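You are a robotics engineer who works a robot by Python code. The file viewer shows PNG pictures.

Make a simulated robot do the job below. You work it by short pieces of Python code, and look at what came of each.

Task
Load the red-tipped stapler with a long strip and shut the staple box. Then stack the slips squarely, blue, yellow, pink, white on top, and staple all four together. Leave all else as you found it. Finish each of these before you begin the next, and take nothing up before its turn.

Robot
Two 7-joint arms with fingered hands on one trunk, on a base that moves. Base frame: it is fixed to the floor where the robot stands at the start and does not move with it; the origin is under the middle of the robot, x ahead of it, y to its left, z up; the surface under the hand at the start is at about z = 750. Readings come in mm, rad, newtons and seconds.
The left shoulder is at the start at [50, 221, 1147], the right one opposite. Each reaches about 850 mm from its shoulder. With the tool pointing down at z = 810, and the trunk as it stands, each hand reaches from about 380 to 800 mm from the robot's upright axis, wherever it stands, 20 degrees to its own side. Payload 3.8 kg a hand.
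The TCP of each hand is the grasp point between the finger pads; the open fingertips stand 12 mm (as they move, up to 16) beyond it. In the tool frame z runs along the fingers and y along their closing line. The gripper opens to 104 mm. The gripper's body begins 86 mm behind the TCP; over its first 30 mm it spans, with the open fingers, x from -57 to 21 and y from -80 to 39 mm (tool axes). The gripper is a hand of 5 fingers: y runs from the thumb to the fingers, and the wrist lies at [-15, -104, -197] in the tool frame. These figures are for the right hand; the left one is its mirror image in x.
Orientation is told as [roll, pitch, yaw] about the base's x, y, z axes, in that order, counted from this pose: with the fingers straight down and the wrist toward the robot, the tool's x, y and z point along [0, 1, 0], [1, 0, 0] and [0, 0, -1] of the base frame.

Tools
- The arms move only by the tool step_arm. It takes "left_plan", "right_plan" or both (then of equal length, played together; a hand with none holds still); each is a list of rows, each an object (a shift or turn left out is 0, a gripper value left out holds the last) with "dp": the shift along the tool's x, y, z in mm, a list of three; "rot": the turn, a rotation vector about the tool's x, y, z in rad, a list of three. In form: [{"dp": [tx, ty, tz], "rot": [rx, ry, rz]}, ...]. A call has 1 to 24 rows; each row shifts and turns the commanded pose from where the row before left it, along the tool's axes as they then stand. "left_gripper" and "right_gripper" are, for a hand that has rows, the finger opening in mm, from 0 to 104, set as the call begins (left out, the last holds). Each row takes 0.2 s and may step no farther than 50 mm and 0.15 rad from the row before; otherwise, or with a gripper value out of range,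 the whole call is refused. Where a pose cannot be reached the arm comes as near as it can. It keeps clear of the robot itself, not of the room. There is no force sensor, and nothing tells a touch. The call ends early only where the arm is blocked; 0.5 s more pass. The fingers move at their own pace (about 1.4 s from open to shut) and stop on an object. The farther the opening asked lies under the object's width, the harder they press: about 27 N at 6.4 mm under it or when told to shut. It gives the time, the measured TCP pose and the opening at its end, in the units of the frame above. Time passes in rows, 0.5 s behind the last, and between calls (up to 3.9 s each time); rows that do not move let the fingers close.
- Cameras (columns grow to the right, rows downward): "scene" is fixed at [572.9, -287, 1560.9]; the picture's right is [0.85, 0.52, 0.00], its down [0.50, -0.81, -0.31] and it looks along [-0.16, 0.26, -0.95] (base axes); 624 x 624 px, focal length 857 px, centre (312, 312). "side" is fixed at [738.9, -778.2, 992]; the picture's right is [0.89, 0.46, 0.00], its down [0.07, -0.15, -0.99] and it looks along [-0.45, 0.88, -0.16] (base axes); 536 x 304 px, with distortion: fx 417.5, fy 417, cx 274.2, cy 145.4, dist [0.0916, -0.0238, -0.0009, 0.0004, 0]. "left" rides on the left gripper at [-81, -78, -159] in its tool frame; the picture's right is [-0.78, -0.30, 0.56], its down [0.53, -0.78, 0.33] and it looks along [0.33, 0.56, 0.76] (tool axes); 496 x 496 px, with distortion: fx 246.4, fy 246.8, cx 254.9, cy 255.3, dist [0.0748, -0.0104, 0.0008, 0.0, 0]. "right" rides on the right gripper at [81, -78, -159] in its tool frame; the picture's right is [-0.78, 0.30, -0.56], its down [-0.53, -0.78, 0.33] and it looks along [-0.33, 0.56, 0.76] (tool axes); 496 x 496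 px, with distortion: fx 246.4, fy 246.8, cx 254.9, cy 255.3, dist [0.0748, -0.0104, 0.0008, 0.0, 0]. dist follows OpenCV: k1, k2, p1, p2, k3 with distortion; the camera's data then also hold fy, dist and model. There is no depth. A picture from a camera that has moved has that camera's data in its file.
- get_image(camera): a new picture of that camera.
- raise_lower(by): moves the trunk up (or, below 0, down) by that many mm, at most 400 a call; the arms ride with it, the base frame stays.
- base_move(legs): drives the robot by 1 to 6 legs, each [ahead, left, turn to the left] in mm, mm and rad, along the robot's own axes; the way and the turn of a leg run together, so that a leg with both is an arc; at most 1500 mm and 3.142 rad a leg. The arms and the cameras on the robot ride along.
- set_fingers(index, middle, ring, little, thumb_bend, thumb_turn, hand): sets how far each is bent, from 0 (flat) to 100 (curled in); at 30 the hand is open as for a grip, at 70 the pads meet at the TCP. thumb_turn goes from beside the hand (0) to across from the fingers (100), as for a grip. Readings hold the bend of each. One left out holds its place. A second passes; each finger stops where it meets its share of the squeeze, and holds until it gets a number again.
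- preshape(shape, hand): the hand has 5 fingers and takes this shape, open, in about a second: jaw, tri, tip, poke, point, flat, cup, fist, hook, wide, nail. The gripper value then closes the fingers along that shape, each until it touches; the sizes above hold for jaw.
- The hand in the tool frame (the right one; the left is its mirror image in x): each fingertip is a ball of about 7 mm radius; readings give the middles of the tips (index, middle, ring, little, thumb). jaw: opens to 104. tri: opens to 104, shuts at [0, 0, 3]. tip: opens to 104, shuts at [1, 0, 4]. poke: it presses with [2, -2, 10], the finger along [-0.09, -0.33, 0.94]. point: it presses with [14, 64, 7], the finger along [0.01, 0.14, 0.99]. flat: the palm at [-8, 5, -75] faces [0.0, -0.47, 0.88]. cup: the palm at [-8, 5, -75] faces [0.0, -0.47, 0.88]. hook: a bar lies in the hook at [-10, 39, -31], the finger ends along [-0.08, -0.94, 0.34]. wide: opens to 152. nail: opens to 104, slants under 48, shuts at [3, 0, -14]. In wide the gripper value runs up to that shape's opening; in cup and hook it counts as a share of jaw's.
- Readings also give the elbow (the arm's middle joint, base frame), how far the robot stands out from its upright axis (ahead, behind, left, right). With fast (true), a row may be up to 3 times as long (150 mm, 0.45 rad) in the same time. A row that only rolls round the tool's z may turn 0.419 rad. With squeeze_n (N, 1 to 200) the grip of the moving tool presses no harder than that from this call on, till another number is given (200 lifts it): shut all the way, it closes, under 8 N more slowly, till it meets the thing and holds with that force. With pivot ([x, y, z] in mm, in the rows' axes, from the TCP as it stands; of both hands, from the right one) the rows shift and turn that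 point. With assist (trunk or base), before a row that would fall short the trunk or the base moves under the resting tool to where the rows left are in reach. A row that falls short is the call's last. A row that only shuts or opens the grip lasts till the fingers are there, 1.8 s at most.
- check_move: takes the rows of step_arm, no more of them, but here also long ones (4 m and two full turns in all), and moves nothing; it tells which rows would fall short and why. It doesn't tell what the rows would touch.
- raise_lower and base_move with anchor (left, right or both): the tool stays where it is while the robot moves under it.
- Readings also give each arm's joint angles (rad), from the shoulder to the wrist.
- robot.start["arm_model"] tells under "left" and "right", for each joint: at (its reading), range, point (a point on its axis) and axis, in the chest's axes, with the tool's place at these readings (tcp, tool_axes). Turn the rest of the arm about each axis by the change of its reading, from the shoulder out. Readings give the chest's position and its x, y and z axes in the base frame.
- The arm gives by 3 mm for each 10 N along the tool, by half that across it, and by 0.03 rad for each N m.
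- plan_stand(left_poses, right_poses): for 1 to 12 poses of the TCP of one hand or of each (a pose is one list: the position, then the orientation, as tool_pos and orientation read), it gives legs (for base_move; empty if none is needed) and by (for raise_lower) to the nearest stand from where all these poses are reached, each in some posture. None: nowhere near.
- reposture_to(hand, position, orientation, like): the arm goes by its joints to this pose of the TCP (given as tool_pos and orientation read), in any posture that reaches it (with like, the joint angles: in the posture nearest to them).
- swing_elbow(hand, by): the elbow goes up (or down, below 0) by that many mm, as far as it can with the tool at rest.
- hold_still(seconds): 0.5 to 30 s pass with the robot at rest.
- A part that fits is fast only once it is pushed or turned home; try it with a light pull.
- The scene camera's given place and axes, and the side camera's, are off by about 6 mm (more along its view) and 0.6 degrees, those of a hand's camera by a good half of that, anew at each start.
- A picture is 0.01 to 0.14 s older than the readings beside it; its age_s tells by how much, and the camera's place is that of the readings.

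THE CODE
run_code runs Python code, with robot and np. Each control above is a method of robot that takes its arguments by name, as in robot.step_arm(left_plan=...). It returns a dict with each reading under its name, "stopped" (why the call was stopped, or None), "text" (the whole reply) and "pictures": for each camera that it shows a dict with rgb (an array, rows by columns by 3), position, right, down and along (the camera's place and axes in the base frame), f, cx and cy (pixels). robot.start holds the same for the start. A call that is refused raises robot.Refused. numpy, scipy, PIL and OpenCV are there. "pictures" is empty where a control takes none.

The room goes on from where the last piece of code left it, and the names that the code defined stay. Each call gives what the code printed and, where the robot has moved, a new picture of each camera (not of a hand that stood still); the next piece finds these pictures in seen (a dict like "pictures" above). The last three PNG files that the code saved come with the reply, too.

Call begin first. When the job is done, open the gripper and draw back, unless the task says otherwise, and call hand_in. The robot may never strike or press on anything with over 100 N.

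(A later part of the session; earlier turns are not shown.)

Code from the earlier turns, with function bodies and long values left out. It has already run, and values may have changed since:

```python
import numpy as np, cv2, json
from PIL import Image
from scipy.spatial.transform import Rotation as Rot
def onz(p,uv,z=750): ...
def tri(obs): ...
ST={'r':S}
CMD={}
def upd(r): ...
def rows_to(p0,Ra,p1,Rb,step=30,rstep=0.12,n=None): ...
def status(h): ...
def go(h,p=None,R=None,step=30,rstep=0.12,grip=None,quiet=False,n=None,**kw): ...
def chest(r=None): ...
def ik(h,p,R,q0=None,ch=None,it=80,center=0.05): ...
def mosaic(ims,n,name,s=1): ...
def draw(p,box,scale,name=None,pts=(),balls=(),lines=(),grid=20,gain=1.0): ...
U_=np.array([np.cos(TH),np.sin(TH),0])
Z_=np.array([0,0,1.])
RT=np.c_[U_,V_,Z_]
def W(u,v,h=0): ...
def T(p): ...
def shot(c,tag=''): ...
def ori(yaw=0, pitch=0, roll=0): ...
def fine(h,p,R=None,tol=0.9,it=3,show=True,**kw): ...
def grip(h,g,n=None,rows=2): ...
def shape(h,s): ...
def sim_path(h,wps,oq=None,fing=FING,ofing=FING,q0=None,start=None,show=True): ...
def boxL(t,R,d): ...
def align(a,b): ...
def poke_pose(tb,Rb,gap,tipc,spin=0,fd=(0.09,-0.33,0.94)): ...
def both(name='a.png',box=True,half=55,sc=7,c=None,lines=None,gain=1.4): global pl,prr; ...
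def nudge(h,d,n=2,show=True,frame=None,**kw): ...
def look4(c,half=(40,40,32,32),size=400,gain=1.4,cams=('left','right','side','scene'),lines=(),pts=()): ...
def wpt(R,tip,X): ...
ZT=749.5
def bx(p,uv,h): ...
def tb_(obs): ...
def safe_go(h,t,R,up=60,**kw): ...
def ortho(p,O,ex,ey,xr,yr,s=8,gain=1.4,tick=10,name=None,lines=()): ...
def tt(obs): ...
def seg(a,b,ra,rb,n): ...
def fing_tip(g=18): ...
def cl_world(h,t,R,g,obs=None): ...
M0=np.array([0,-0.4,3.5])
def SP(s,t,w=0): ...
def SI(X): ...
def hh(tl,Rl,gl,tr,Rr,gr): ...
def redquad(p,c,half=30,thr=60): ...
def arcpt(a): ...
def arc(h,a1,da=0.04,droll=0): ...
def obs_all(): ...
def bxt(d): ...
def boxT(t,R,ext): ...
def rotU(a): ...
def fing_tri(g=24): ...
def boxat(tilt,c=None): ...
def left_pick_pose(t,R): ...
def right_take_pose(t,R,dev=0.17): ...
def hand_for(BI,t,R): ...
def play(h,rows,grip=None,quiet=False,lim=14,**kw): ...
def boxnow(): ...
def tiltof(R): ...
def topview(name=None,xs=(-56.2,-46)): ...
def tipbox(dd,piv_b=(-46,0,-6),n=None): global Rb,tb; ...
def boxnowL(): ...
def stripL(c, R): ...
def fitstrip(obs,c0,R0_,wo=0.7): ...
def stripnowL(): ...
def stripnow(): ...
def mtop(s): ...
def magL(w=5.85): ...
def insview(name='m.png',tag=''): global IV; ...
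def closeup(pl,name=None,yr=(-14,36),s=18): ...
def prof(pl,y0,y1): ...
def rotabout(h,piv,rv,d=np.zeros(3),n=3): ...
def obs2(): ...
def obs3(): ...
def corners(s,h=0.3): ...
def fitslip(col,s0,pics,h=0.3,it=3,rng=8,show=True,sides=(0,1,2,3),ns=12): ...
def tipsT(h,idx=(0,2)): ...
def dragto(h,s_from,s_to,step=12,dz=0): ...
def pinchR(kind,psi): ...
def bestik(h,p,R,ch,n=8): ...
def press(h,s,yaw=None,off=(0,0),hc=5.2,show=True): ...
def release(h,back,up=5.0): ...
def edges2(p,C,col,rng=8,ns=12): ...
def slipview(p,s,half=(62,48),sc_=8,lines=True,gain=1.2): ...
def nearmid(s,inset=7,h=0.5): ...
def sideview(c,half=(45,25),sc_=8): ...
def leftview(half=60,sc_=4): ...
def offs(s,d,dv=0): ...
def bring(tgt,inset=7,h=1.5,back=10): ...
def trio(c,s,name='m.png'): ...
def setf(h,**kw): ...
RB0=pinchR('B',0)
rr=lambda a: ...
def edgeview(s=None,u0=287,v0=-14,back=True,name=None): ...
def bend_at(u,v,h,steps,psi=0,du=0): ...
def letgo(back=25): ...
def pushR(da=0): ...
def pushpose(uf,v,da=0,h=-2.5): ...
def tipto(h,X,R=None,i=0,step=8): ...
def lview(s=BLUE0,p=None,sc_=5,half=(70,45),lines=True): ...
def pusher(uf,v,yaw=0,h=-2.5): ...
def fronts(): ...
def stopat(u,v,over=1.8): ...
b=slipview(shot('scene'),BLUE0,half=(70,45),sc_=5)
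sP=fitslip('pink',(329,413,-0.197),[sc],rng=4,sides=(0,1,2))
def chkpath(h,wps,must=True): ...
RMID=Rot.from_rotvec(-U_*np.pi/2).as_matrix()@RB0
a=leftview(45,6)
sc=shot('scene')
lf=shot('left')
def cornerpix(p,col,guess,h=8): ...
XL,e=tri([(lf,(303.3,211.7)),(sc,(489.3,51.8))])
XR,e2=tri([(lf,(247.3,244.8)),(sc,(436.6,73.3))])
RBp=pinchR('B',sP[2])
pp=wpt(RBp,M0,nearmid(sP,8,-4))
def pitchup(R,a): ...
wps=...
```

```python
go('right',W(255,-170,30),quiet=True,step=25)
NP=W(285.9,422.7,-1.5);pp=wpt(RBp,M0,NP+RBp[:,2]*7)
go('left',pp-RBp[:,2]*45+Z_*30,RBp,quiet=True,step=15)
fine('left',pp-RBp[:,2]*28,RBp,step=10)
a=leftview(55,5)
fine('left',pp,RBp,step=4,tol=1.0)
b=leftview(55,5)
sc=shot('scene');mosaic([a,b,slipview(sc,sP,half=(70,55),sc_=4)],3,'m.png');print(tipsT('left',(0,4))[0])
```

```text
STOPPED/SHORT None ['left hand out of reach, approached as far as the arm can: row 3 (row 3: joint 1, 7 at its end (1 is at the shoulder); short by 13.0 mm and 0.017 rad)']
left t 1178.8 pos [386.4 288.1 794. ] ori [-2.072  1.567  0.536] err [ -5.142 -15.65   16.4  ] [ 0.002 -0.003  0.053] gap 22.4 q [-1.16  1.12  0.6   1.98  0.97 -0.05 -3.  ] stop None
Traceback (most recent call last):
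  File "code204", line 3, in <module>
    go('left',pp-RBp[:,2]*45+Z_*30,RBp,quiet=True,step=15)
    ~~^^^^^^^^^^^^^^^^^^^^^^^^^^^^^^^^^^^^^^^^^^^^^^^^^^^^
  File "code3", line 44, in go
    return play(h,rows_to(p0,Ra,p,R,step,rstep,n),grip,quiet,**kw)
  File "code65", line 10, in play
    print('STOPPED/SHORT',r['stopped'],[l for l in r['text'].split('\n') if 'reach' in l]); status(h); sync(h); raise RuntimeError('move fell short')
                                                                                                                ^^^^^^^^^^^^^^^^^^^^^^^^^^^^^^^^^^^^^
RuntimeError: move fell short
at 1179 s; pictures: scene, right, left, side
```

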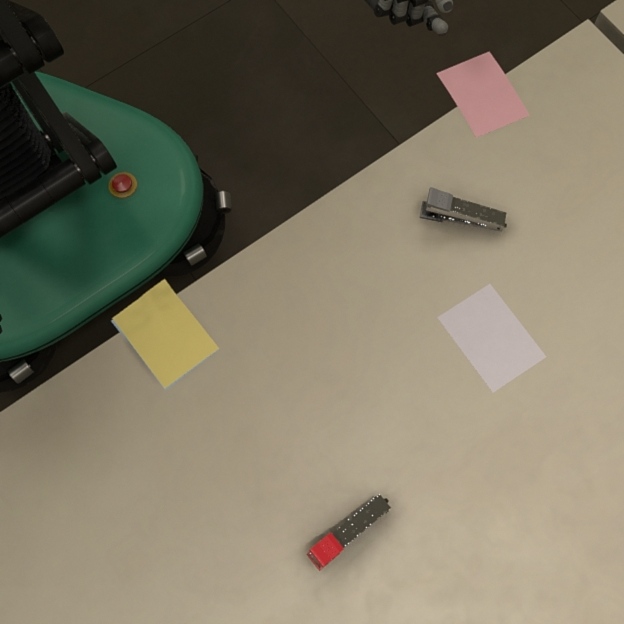

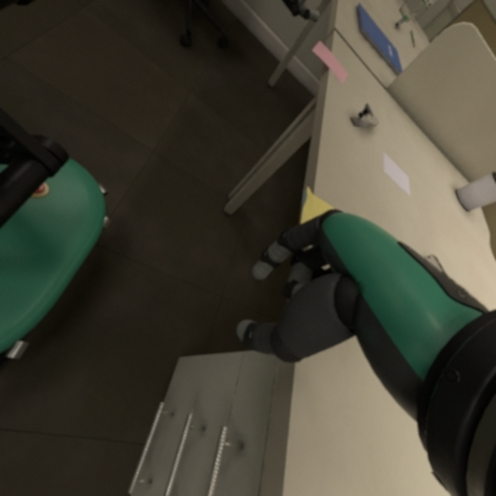

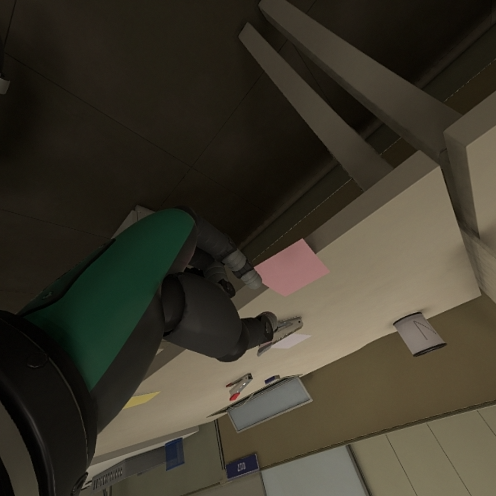

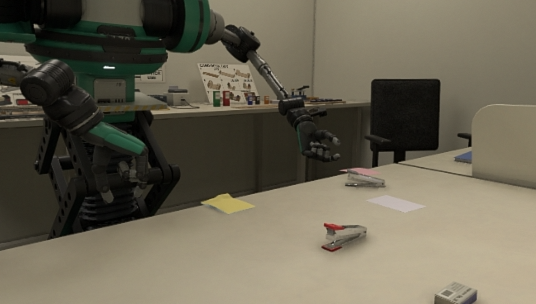

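```python
go('left',W(240,370,60),pinchR('B',-0.1),quiet=True,step=12);status('left');print(T(np.array(ST['r']['left_elbow'])))
r=upd(robot.swing_elbow(hand='left',by=110));status('left');print(T(np.array(ST['r']['left_elbow'])),r['stopped'])
wps=[(pp-RBp[:,2]*45+Z_*30,RBp),(pp-RBp[:,2]*28,RBp),(pp,RBp),(pp+Z_*55,pitchup(RB0,0.15)),(W(296,200,55),pitchup(RB0,0.15)),(W(296,-12,45),pitchup(RB0,0.15)),(W(296,-12,2),RB0)]
chkpath('left',wps,False);q,res=sim_path('left',wps)
```

```text
left t 1180.0 pos [361.8 250.6 809.9] ori [-0.774  1.568  1.868] err [-1.714  0.885  0.4  ] [ 0.003  0.001 -0.006] gap 22.4 q [-0.98  0.89  0.52  2.16  0.7  -0.29 -2.89] stop None
[-258.383  405.959  300.1  ]
left t 1181.2 pos [362.2 251.  809.6] ori [-0.702  1.569  1.939] err [-1.314  1.285  0.1  ] [ 0.002  0.001 -0.007] gap 22.4 q [-1.12  1.04  0.56  2.15  0.25 -0.21 -2.32] stop None
[-234.158  431.066  338.1  ] None
14 left hand would fall short: row 2 (row 2: joint 1, 7 at its end (1 is at the shoulder); short by 24.0 mm and 0.035 rad; another posture of the arm reaches the last pose; with assist the robot looks for a place from which the rows are in reach)
  leg: ikerr 22.5 0.045 margin 0.03 clear 476 h -14 [-1.12  1.19  0.54  1.85  0.08  0.1  -2.11]
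  leg: ikerr 0.0 0.000 margin 0.17 clear 512 h -53 [-0.82  1.19  0.23  1.74 -0.1   0.09 -1.97]
  leg: ikerr 0.0 0.000 margin 0.42 clear 505 h -53 [-0.64  1.23  0.07  1.7  -0.21  0.06 -1.82]
  leg: ikerr 0.0 0.000 margin 0.40 clear 488 h -29 [-0.75  1.03  0.29  1.9  -0.34 -0.14 -1.75]
  leg: ikerr 0.0 0.000 margin 0.32 clear 268 h -4 [-0.13  0.99 -0.57  2.19 -0.52 -0.82 -1.72]
  leg: ikerr 0.0 0.000 margin 0.32 clear 70 h -12 [ 0.25  0.41 -1.08  1.95 -0.71 -1.2  -1.86]
  leg: ikerr 0.0 0.000 margin 0.59 clear 78 h -49 [ 0.28  0.4  -1.08  1.88 -0.55 -1.21 -1.89]
at 1181 s; pictures: scene, left, side
```

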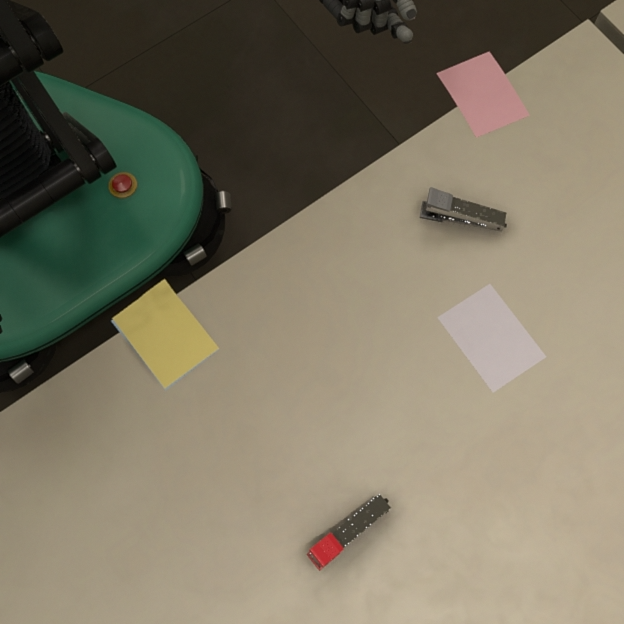

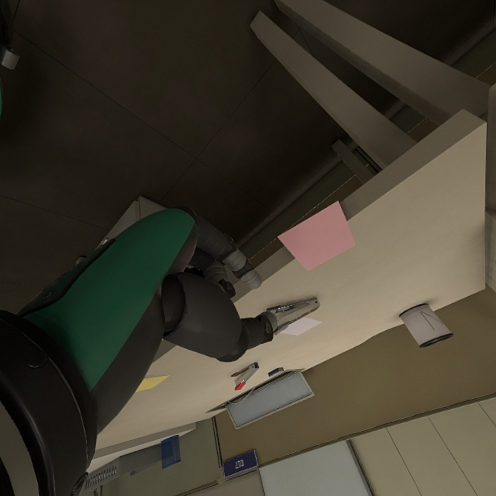

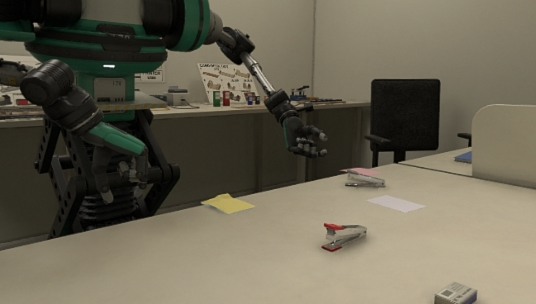

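```python
w2=[(W(265,200,50),RB0)];chkpath('left',w2)
go('left',*w2[0],quiet=True,step=20);status('left');print(T(np.array(ST['r']['left_elbow'])))
r=upd(robot.swing_elbow(hand='left',by=140));status('left');print(T(np.array(ST['r']['left_elbow'])),r['stopped'])
wps=[(W(250,330,30),RB0),(pp-RBp[:,2]*35,RBp),(pp,RBp),(pp+Z_*55,pitchup(RB0,0.15)),(W(296,200,55),pitchup(RB0,0.15)),(W(296,-12,45),pitchup(RB0,0.15)),(W(296,-12,2),RB0)]
chkpath('left',wps,False);q,res=sim_path('left',wps)
```

```text
3 every row is in reach
left t 1183.6 pos [318.3  83.5 803.8] ori [-1.439  1.567  1.302] err [-3.128  0.38   4.3  ] [ 0.004 -0.001 -0.007] gap 22.4 q [-0.44  0.71 -0.21  2.33 -0.22 -0.82 -2.28] stop None
[-214.334  355.924  195.9  ]
left t 1186.3 pos [318.5  83.1 803.9] ori [-1.482  1.569  1.257] err [-2.928 -0.02   4.4  ] [ 0.002 -0.001 -0.009] gap 22.4 q [ 1.11  1.31 -1.92  2.34 -0.34 -1.06 -1.32] stop None
[-33.799 445.807 330.9  ] None
16 every row is in reach
  leg: ikerr 0.0 0.000 margin 0.21 clear 297 h -21 [ 0.69  1.6  -1.56  2.17 -0.62 -0.66 -1.06]
  leg: ikerr 0.0 0.000 margin 0.43 clear 431 h -53 [ 0.51  1.62 -1.42  1.76 -1.66 -0.39 -0.08]
  leg: ikerr 0.0 0.000 margin 0.78 clear 506 h -53 [ 0.48  1.56 -1.3   1.71 -1.63 -0.3  -0.11]
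  leg: ikerr 0.0 0.000 margin 0.60 clear 488 h -29 [ 0.42  1.64 -1.25  1.91 -1.08 -0.54 -0.54]
  leg: ikerr 0.0 0.000 margin 0.31 clear 269 h -4 [ 0.35  1.2  -1.11  2.2  -0.53 -0.96 -1.43]
  leg: ikerr 0.0 0.000 margin 0.32 clear 71 h -12 [ 0.39  0.46 -1.21  1.96 -0.65 -1.28 -1.77]
  leg: ikerr 0.0 0.000 margin 0.59 clear 79 h -49 [ 0.39  0.44 -1.18  1.89 -0.5  -1.26 -1.81]
at 1186 s; pictures: scene, left, side
```

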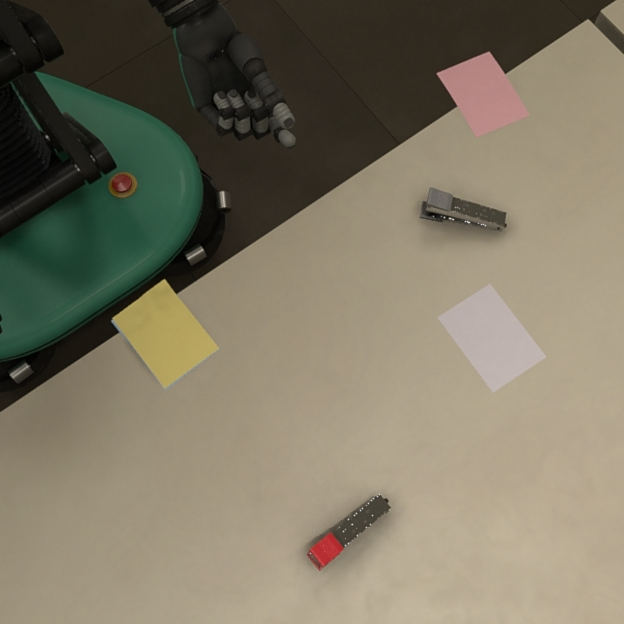

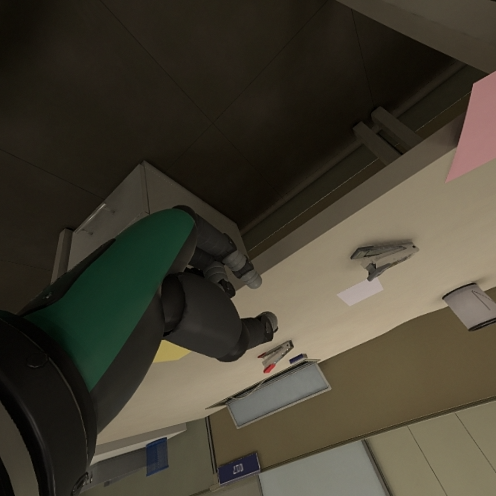

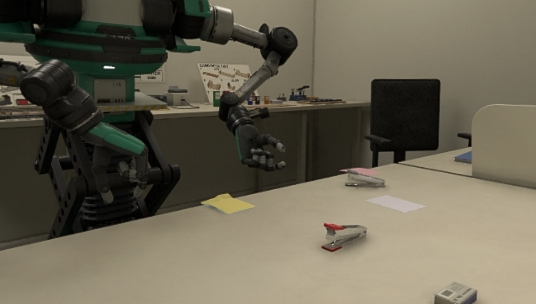

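```python
w2=[(W(242,330,30),RB0),(pp-RBp[:,2]*46,RBp),(pp,RBp)];chkpath('left',w2)
go('left',*w2[0],quiet=True,step=18);go('left',*w2[1],quiet=True,step=12)
fine('left',pp-RBp[:,2]*28,RBp,step=6)
a=leftview(55,5)
fine('left',pp,RBp,step=4,tol=1.0)
b=leftview(55,5)
sc=shot('scene');mosaic([a,b,slipview(sc,sP,half=(70,55),sc_=4)],3,'m.png');print(tipsT('left',(0,4))[0])
```

```text
6 every row is in reach
left at [262.012 427.559  -1.153] err [0.158 0.164 0.747] 0.006 k 1 gap 22.4 q [ 1.02  1.61 -1.9   1.74 -1.7  -0.35 -0.06]
left at [289.731 421.344  -1.916] err [ 0.396 -0.686 -0.016] 0.007 k 0 gap 22.4 q [ 1.04  1.56 -1.86  1.7  -1.66 -0.3  -0.08]
[[293.7 420.5 -19.6]
 [292.7 420.4  15.8]]
at 1194 s; pictures: scene, left, side, m.png
```

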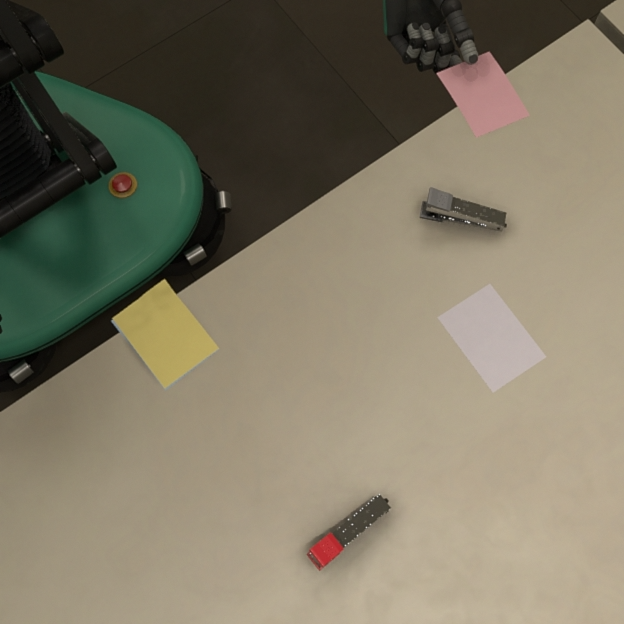

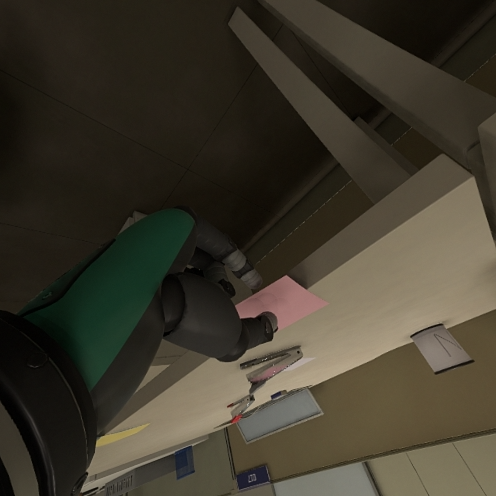

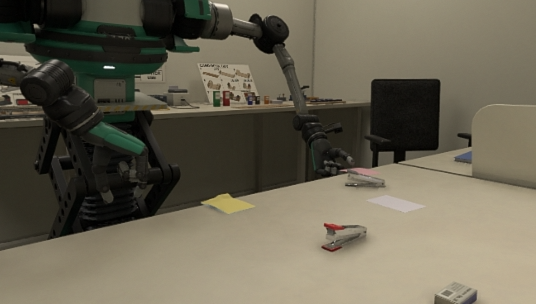

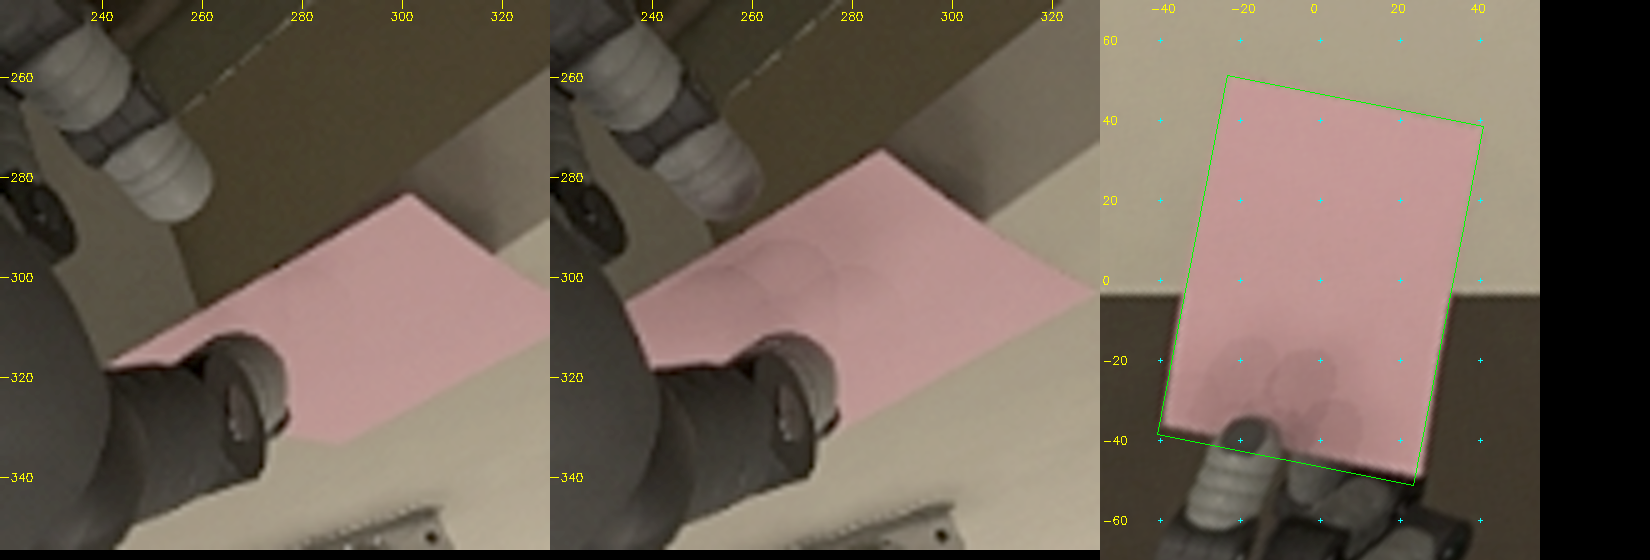

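```python
grip('left',7,rows=3);grip('left',0,4,rows=6)
a=leftview(55,5)
go('left',CMD['left'][0]+Z_*25+U_*4,quiet=True,step=5)
b=leftview(55,5);sc=shot('scene')
mosaic([a,b,slipview(sc,sP,half=(70,55),sc_=4),sideview(W(335,410,15),half=(32,22),sc_=8)],2,'m.png');print(tipsT('left',(0,4))[0])
```

```text
left gap 5.0 tips [[-2.1, 4.0, 3.2], [9.4, -3.6, -56.8], [25.5, -5.8, -64.4], [37.2, -6.2, -70.0], [3.1, -7.1, 0.9]] bend [71.0, 100.0, 100.0, 100.0, 68.0, 100.0]
left gap 1.8 tips [[-2.1, 4.0, 3.2], [9.3, -2.8, -54.7], [25.0, -5.0, -62.6], [36.1, -6.3, -66.9], [3.4, -6.6, 2.6]] bend [71.0, 98.0, 100.0, 100.0, 68.0, 100.0]
[[297.9 424.6  19.4]
 [296.2 419.3  30. ]]
at 1199 s; pictures: scene, left, side, m.png
```

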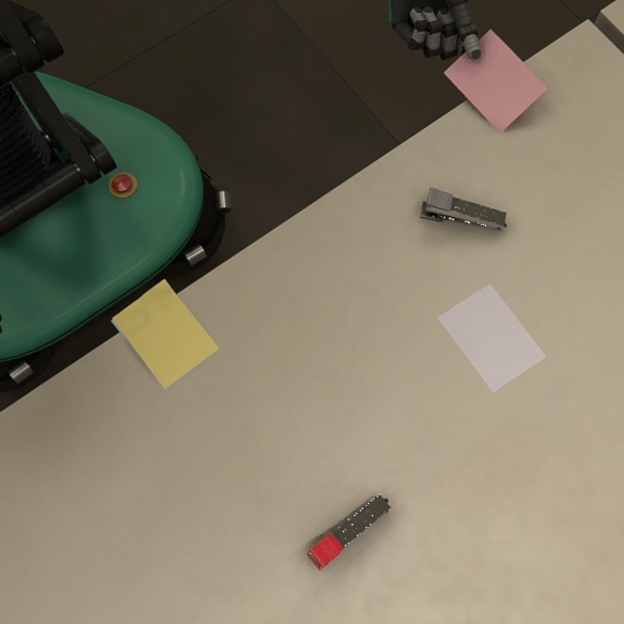

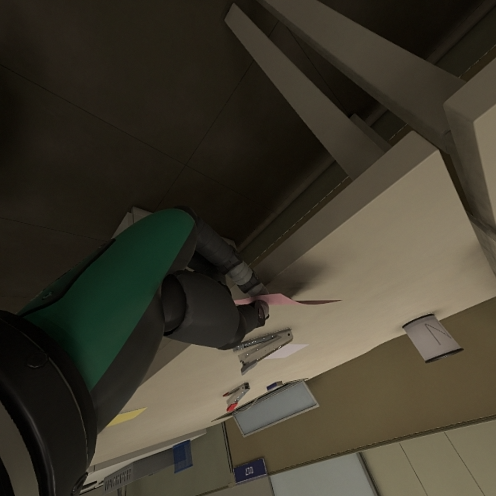

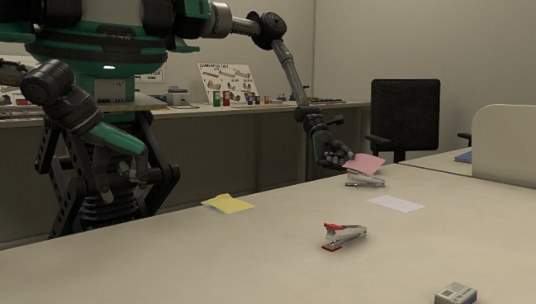

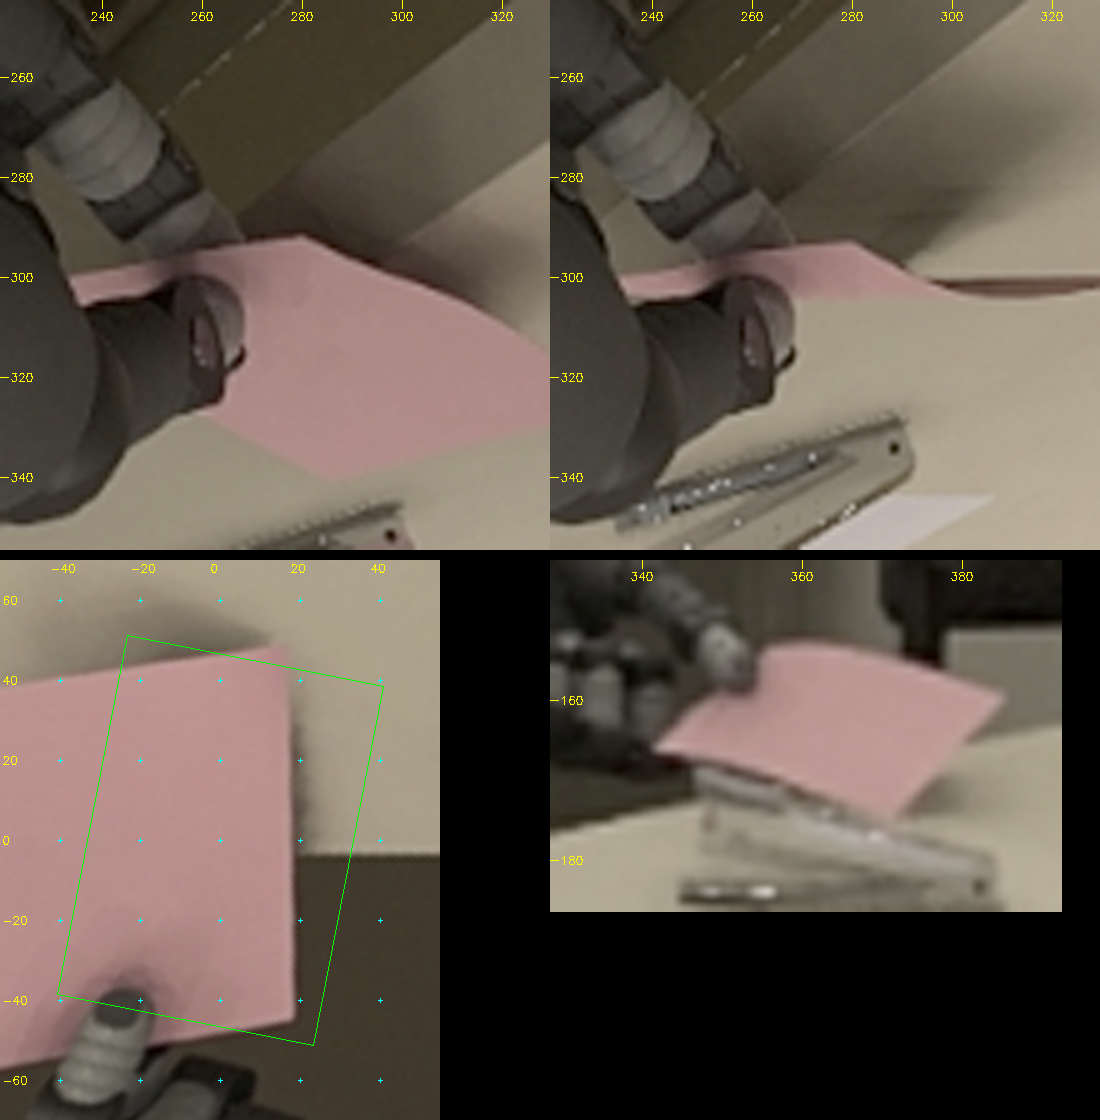

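```python
go('left',CMD['left'][0]+Z_*20,quiet=True,step=6)
sc=shot('scene');sd=shot('side');lf=shot('left')
mosaic([draw(sc,(435,15,560,140),6,gain=1.3),draw(sd,(335,135,395,180),14,gain=1.3)],2,'m.png');print(tipsT('left',(0,4))[0])
```

```text
[[297.9 424.   39.5]
 [296.2 418.7  50.1]]
at 1201 s; pictures: scene, left, side, m.png
```

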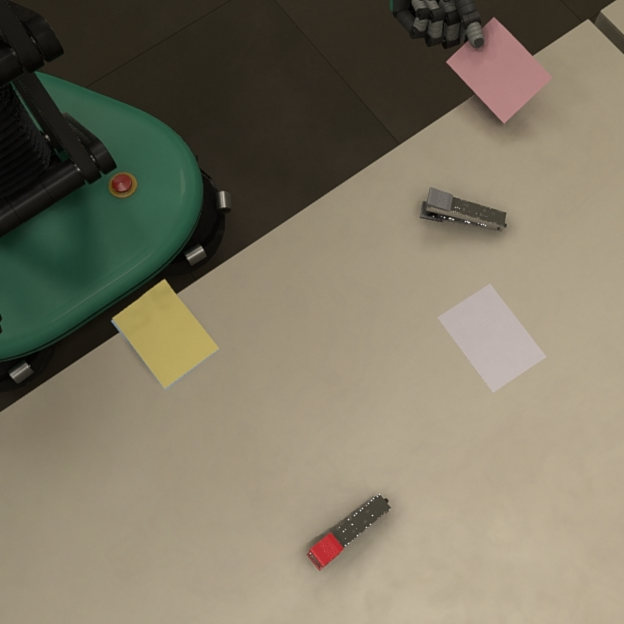

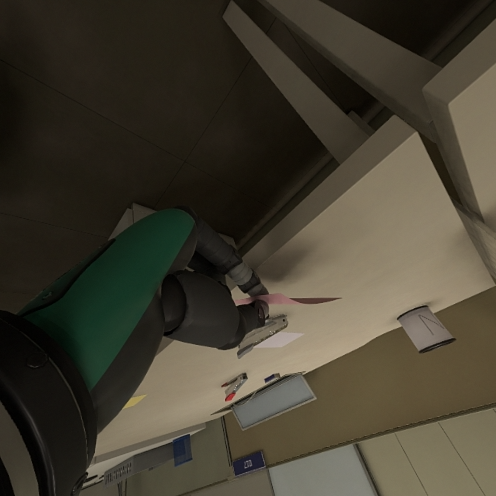

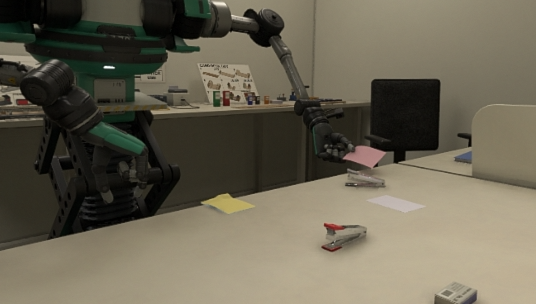

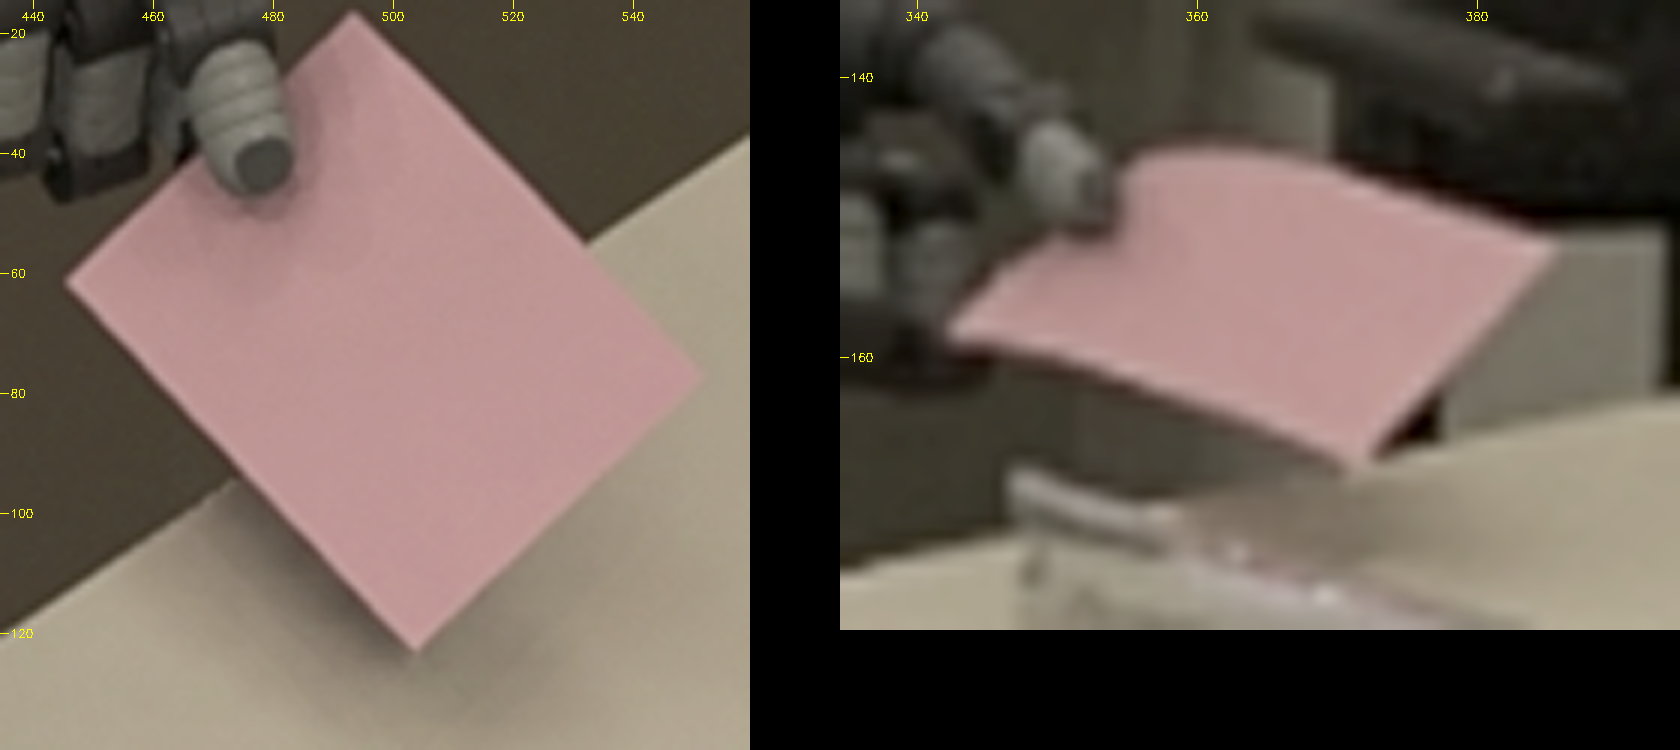

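```python
CP=[]
for a,b in (((445.2,61.5),(341.7,158.5)),((503.7,123.5),(371.3,168.2)),((552,77),(386.2,151.8)),((493.3,16),(354.5,145.7))):
    X,e=tri([(sc,a),(sd,b)]);CP.append(X);print(T(X).round(1),e)
CP=np.array(CP)  # near-right, far-right, far-left, near-left
t,Rm=lf['est']
ey=(CP[3]-CP[0])+(CP[2]-CP[1]);ey/=np.linalg.norm(ey)
ex=(CP[1]+CP[2]-CP[0]-CP[3]);ex-=ey*(ex@ey);ex/=np.linalg.norm(ex)
Rs=np.c_[ex,ey,np.cross(ex,ey)];print(Rot.from_matrix(RT.T@Rs).as_euler('xyz'))
nm_=(CP[0]+CP[3])/2
HS=(Rm.T@(nm_-t),Rm.T@Rs);print('near mid in tool',HS[0])
def holdpose(u,v,h,yaw=0,up=0):
    Rs=RT@Rot.from_euler('xyz',[0,-up,yaw]).as_matrix();R=Rs@HS[1].T
    return W(u,v,h)-R@HS[0],R
p,R=holdpose(292,-15,3,0.04);print(T(p),(RT.T@R).round(2))
wps=[holdpose(292,400,50,0,-0.05),holdpose(292,200,50,0,-0.05),holdpose(290,-15,40,0.04,-0.05),holdpose(292,-15,3,0.04,0)]
chkpath('left',wps,False);q,res=sim_path('left',wps)
```

```text
[286.4 391.5  25.6] [0.3, 0.3]
[376.2 398.3  15. ] [0.5, 0.5]
[376.4 454.4  49.7] [0.5, 0.5]
[283.4 450.   53.1] [2.4, 2.4]
[0.498 0.075 0.065]
near mid in tool [ 3.653  4.138 -8.928]
[301.076 -11.243   6.7  ] [[-0.22  0.1   0.97]
 [-0.87 -0.47 -0.15]
 [ 0.44 -0.88  0.19]]
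11 every row is in reach
  leg: ikerr 0.0 0.000 margin 0.46 clear 470 h -7 [ 0.65  1.6  -1.41  1.65 -2.4  -0.57  1.02]
  leg: ikerr 0.0 0.000 margin 0.43 clear 271 h 0 [ 0.42  1.4  -1.16  2.08 -1.16 -0.35 -0.39]
  leg: ikerr 0.0 0.000 margin 0.38 clear 63 h -10 [ 0.48  0.75 -1.26  2.05 -0.54 -0.77 -1.3 ]
  leg: ikerr 0.0 0.000 margin 0.53 clear 73 h -49 [ 0.39  0.69 -1.22  1.9  -0.76 -0.68 -1.19]
at 1201 s; pictures: scene, side
```

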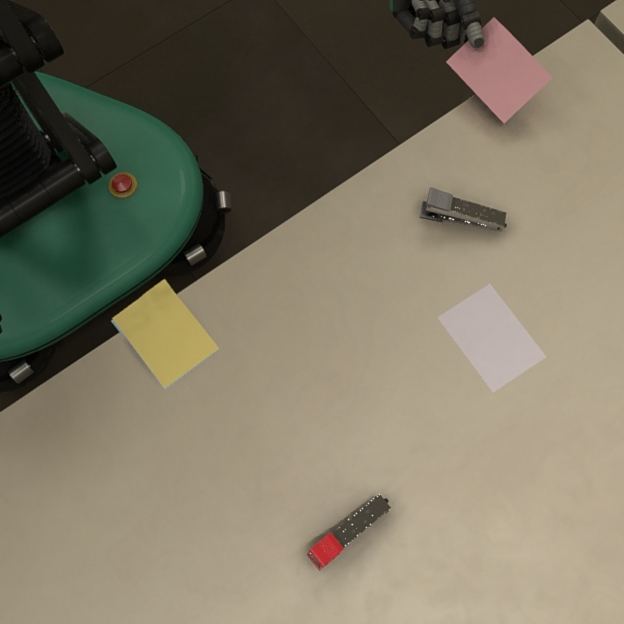

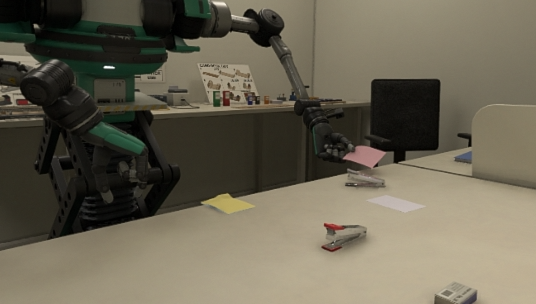

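```python
go('left',*holdpose(288,410,52,0,-0.02),quiet=True,step=10,rstep=0.06)
go('left',*holdpose(288,200,55,0,-0.02),quiet=True,step=16)
go('left',*holdpose(286,-14,35,0.04,-0.02),quiet=True,step=16)
status('left')
sc=shot('scene');sd=shot('side');lf=shot('left')
mosaic([draw(sc,(80,250,230,400),5,gain=1.3),draw(sd,(185,170,265,220),12,gain=1.3)],2,'m.png');print(tipsT('left',(0,4))[0])
```

```text
left t 1209.7 pos [ 268.  -121.2  790.9] ori [ 1.935  1.066 -1.807] err [-0.669  1.413  2.885] [-0.003  0.001 -0.009] gap 1.9 q [ 0.92  0.78 -1.77  2.05 -0.63 -0.94 -0.93] stop None
[[296.9 -10.6  37. ]
 [294.1  -8.1  49.6]]
at 1210 s; pictures: scene, left, side, m.png
```

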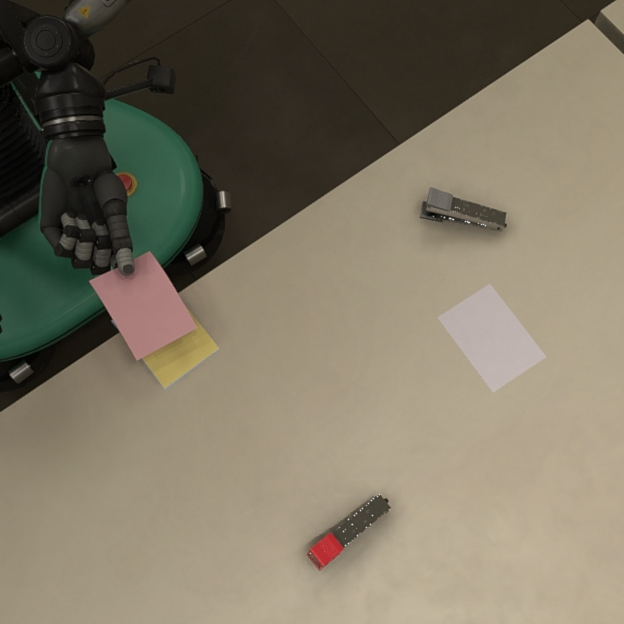

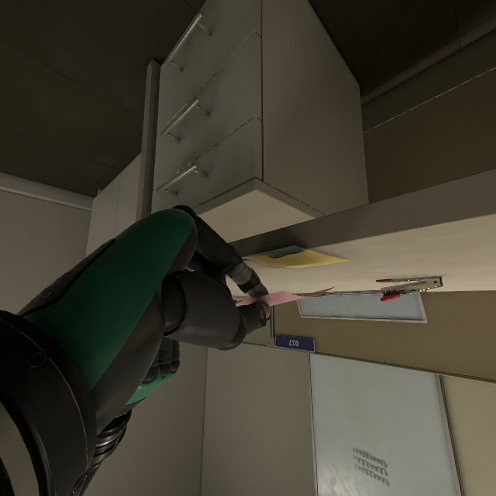

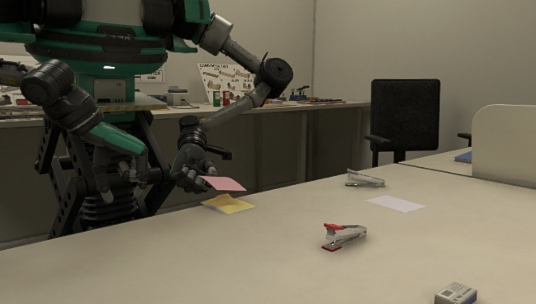

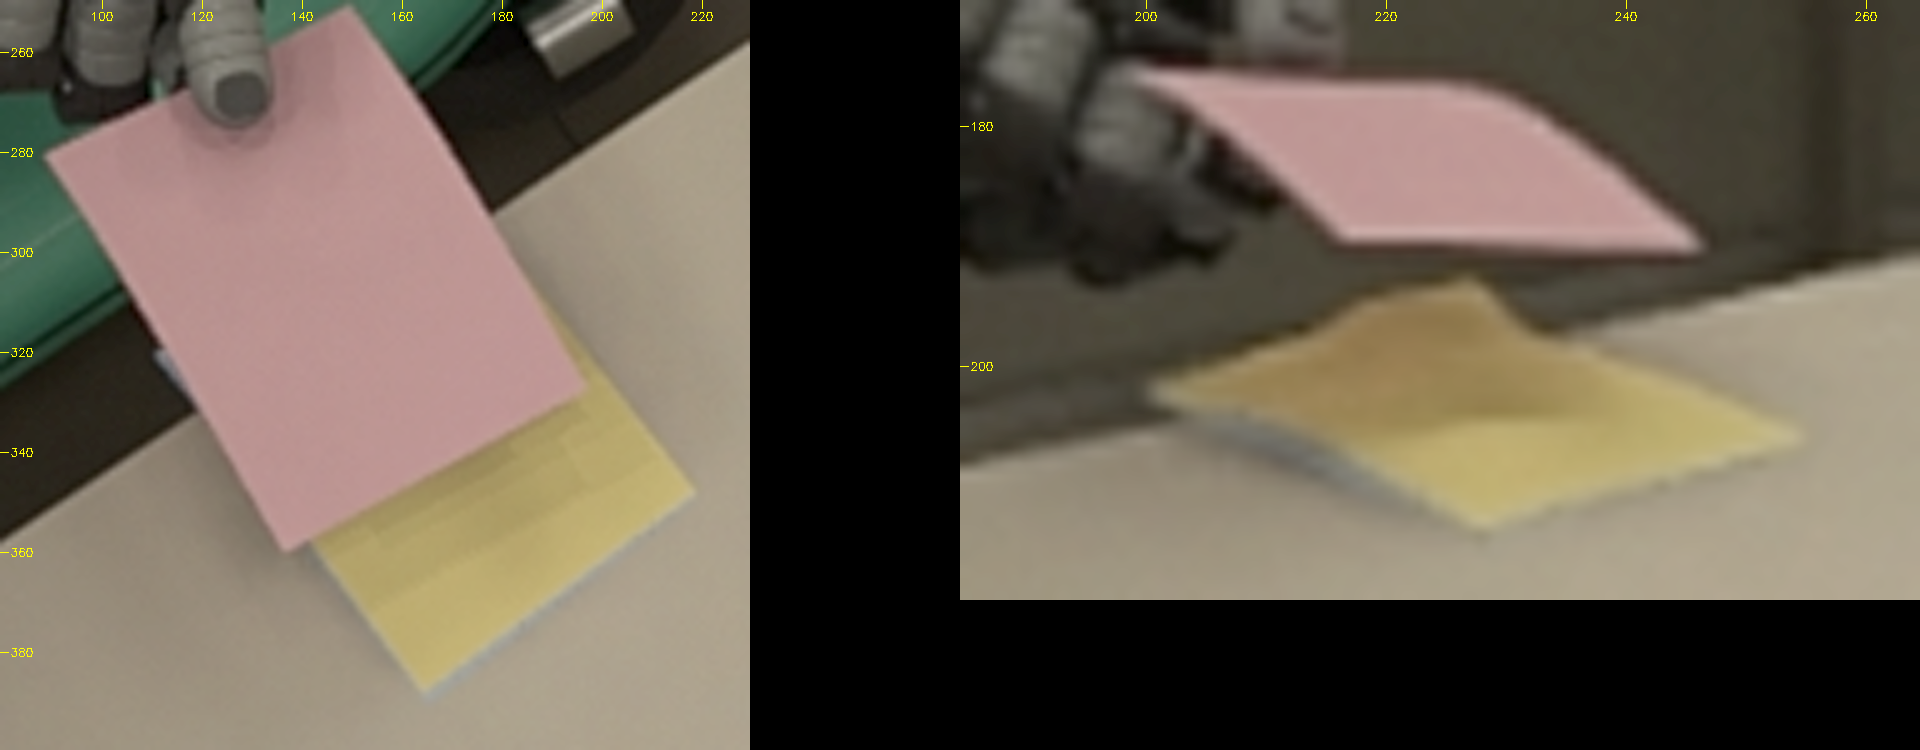

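```python
def sethold(pairs,lf):
    global HS
    CP=[]
    for a,b in pairs:
        X,e=tri([(sc,a),(sd,b)]);CP.append(X);print(T(X).round(1),e)
    CP=np.array(CP);t,Rm=lf['est']
    ey=(CP[3]-CP[0])+(CP[2]-CP[1]);ey/=np.linalg.norm(ey)
    ex=(CP[1]+CP[2]-CP[0]-CP[3]);ex-=ey*(ex@ey);ex/=np.linalg.norm(ex)
    Rs=np.c_[ex,ey,np.cross(ex,ey)];print('roll,pitch,yaw',Rot.from_matrix(RT.T@Rs).as_euler('xyz'))
    HS=(Rm.T@((CP[0]+CP[3])/2-t),Rm.T@Rs);print('near mid in tool',HS[0])
sethold((((88.5,281),(198,175)),((136.8,360.3),(216,189.5)),((197.3,326.5),(246.7,190.3)),((149.5,250.5),(226.5,176.6))),lf)
print(lf['tips'][[0,4]].tolist())
p,R=holdpose(287,-15.5,15,0.05,-0.03);print(T(p),[T(p+R@x).round(1) for x in lf['tips'][[0,4]]])
fine('left',p,R,step=5,rstep=0.05)
sc=shot('scene');sd=shot('side');lf=shot('left')
mosaic([draw(sc,(80,250,230,400),5,gain=1.3),draw(sd,(185,175,265,220),11,gain=1.3)],2,'m.png');print(tipsT('left',(0,4))[0])
Image.fromarray(leftview(60,6)).save('a.png')
```

```text
[287.2 -40.8  48.2] [4.7, 4.7]
[373.2 -49.7  38.6] [0.0, 0.0]
[375.6  15.3  26.2] [0.8, 0.8]
[289.6  23.4  35.4] [4.7, 4.7]
roll,pitch,yaw [-0.194  0.117 -0.06 ]
near mid in tool [ 0.313 -1.746 -4.615]
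[[-2.1, 4.0, 3.2], [2.1, -8.4, 2.2]]
[291.85  -16.202  14.345] [array([296.1, -15.7,  10.8]), array([292. , -16. ,  23.3])]
left at [291.506 -15.975  13.851] err [-0.344  0.227 -0.494] 0.004 k 1 gap 1.7 q [ 0.87  0.63 -1.79  1.91 -0.65 -1.16 -1.07]
[[295.7 -15.5  10.3]
 [291.7 -15.8  22.8]]
at 1212 s; pictures: scene, left, side, m.png, a.png
```

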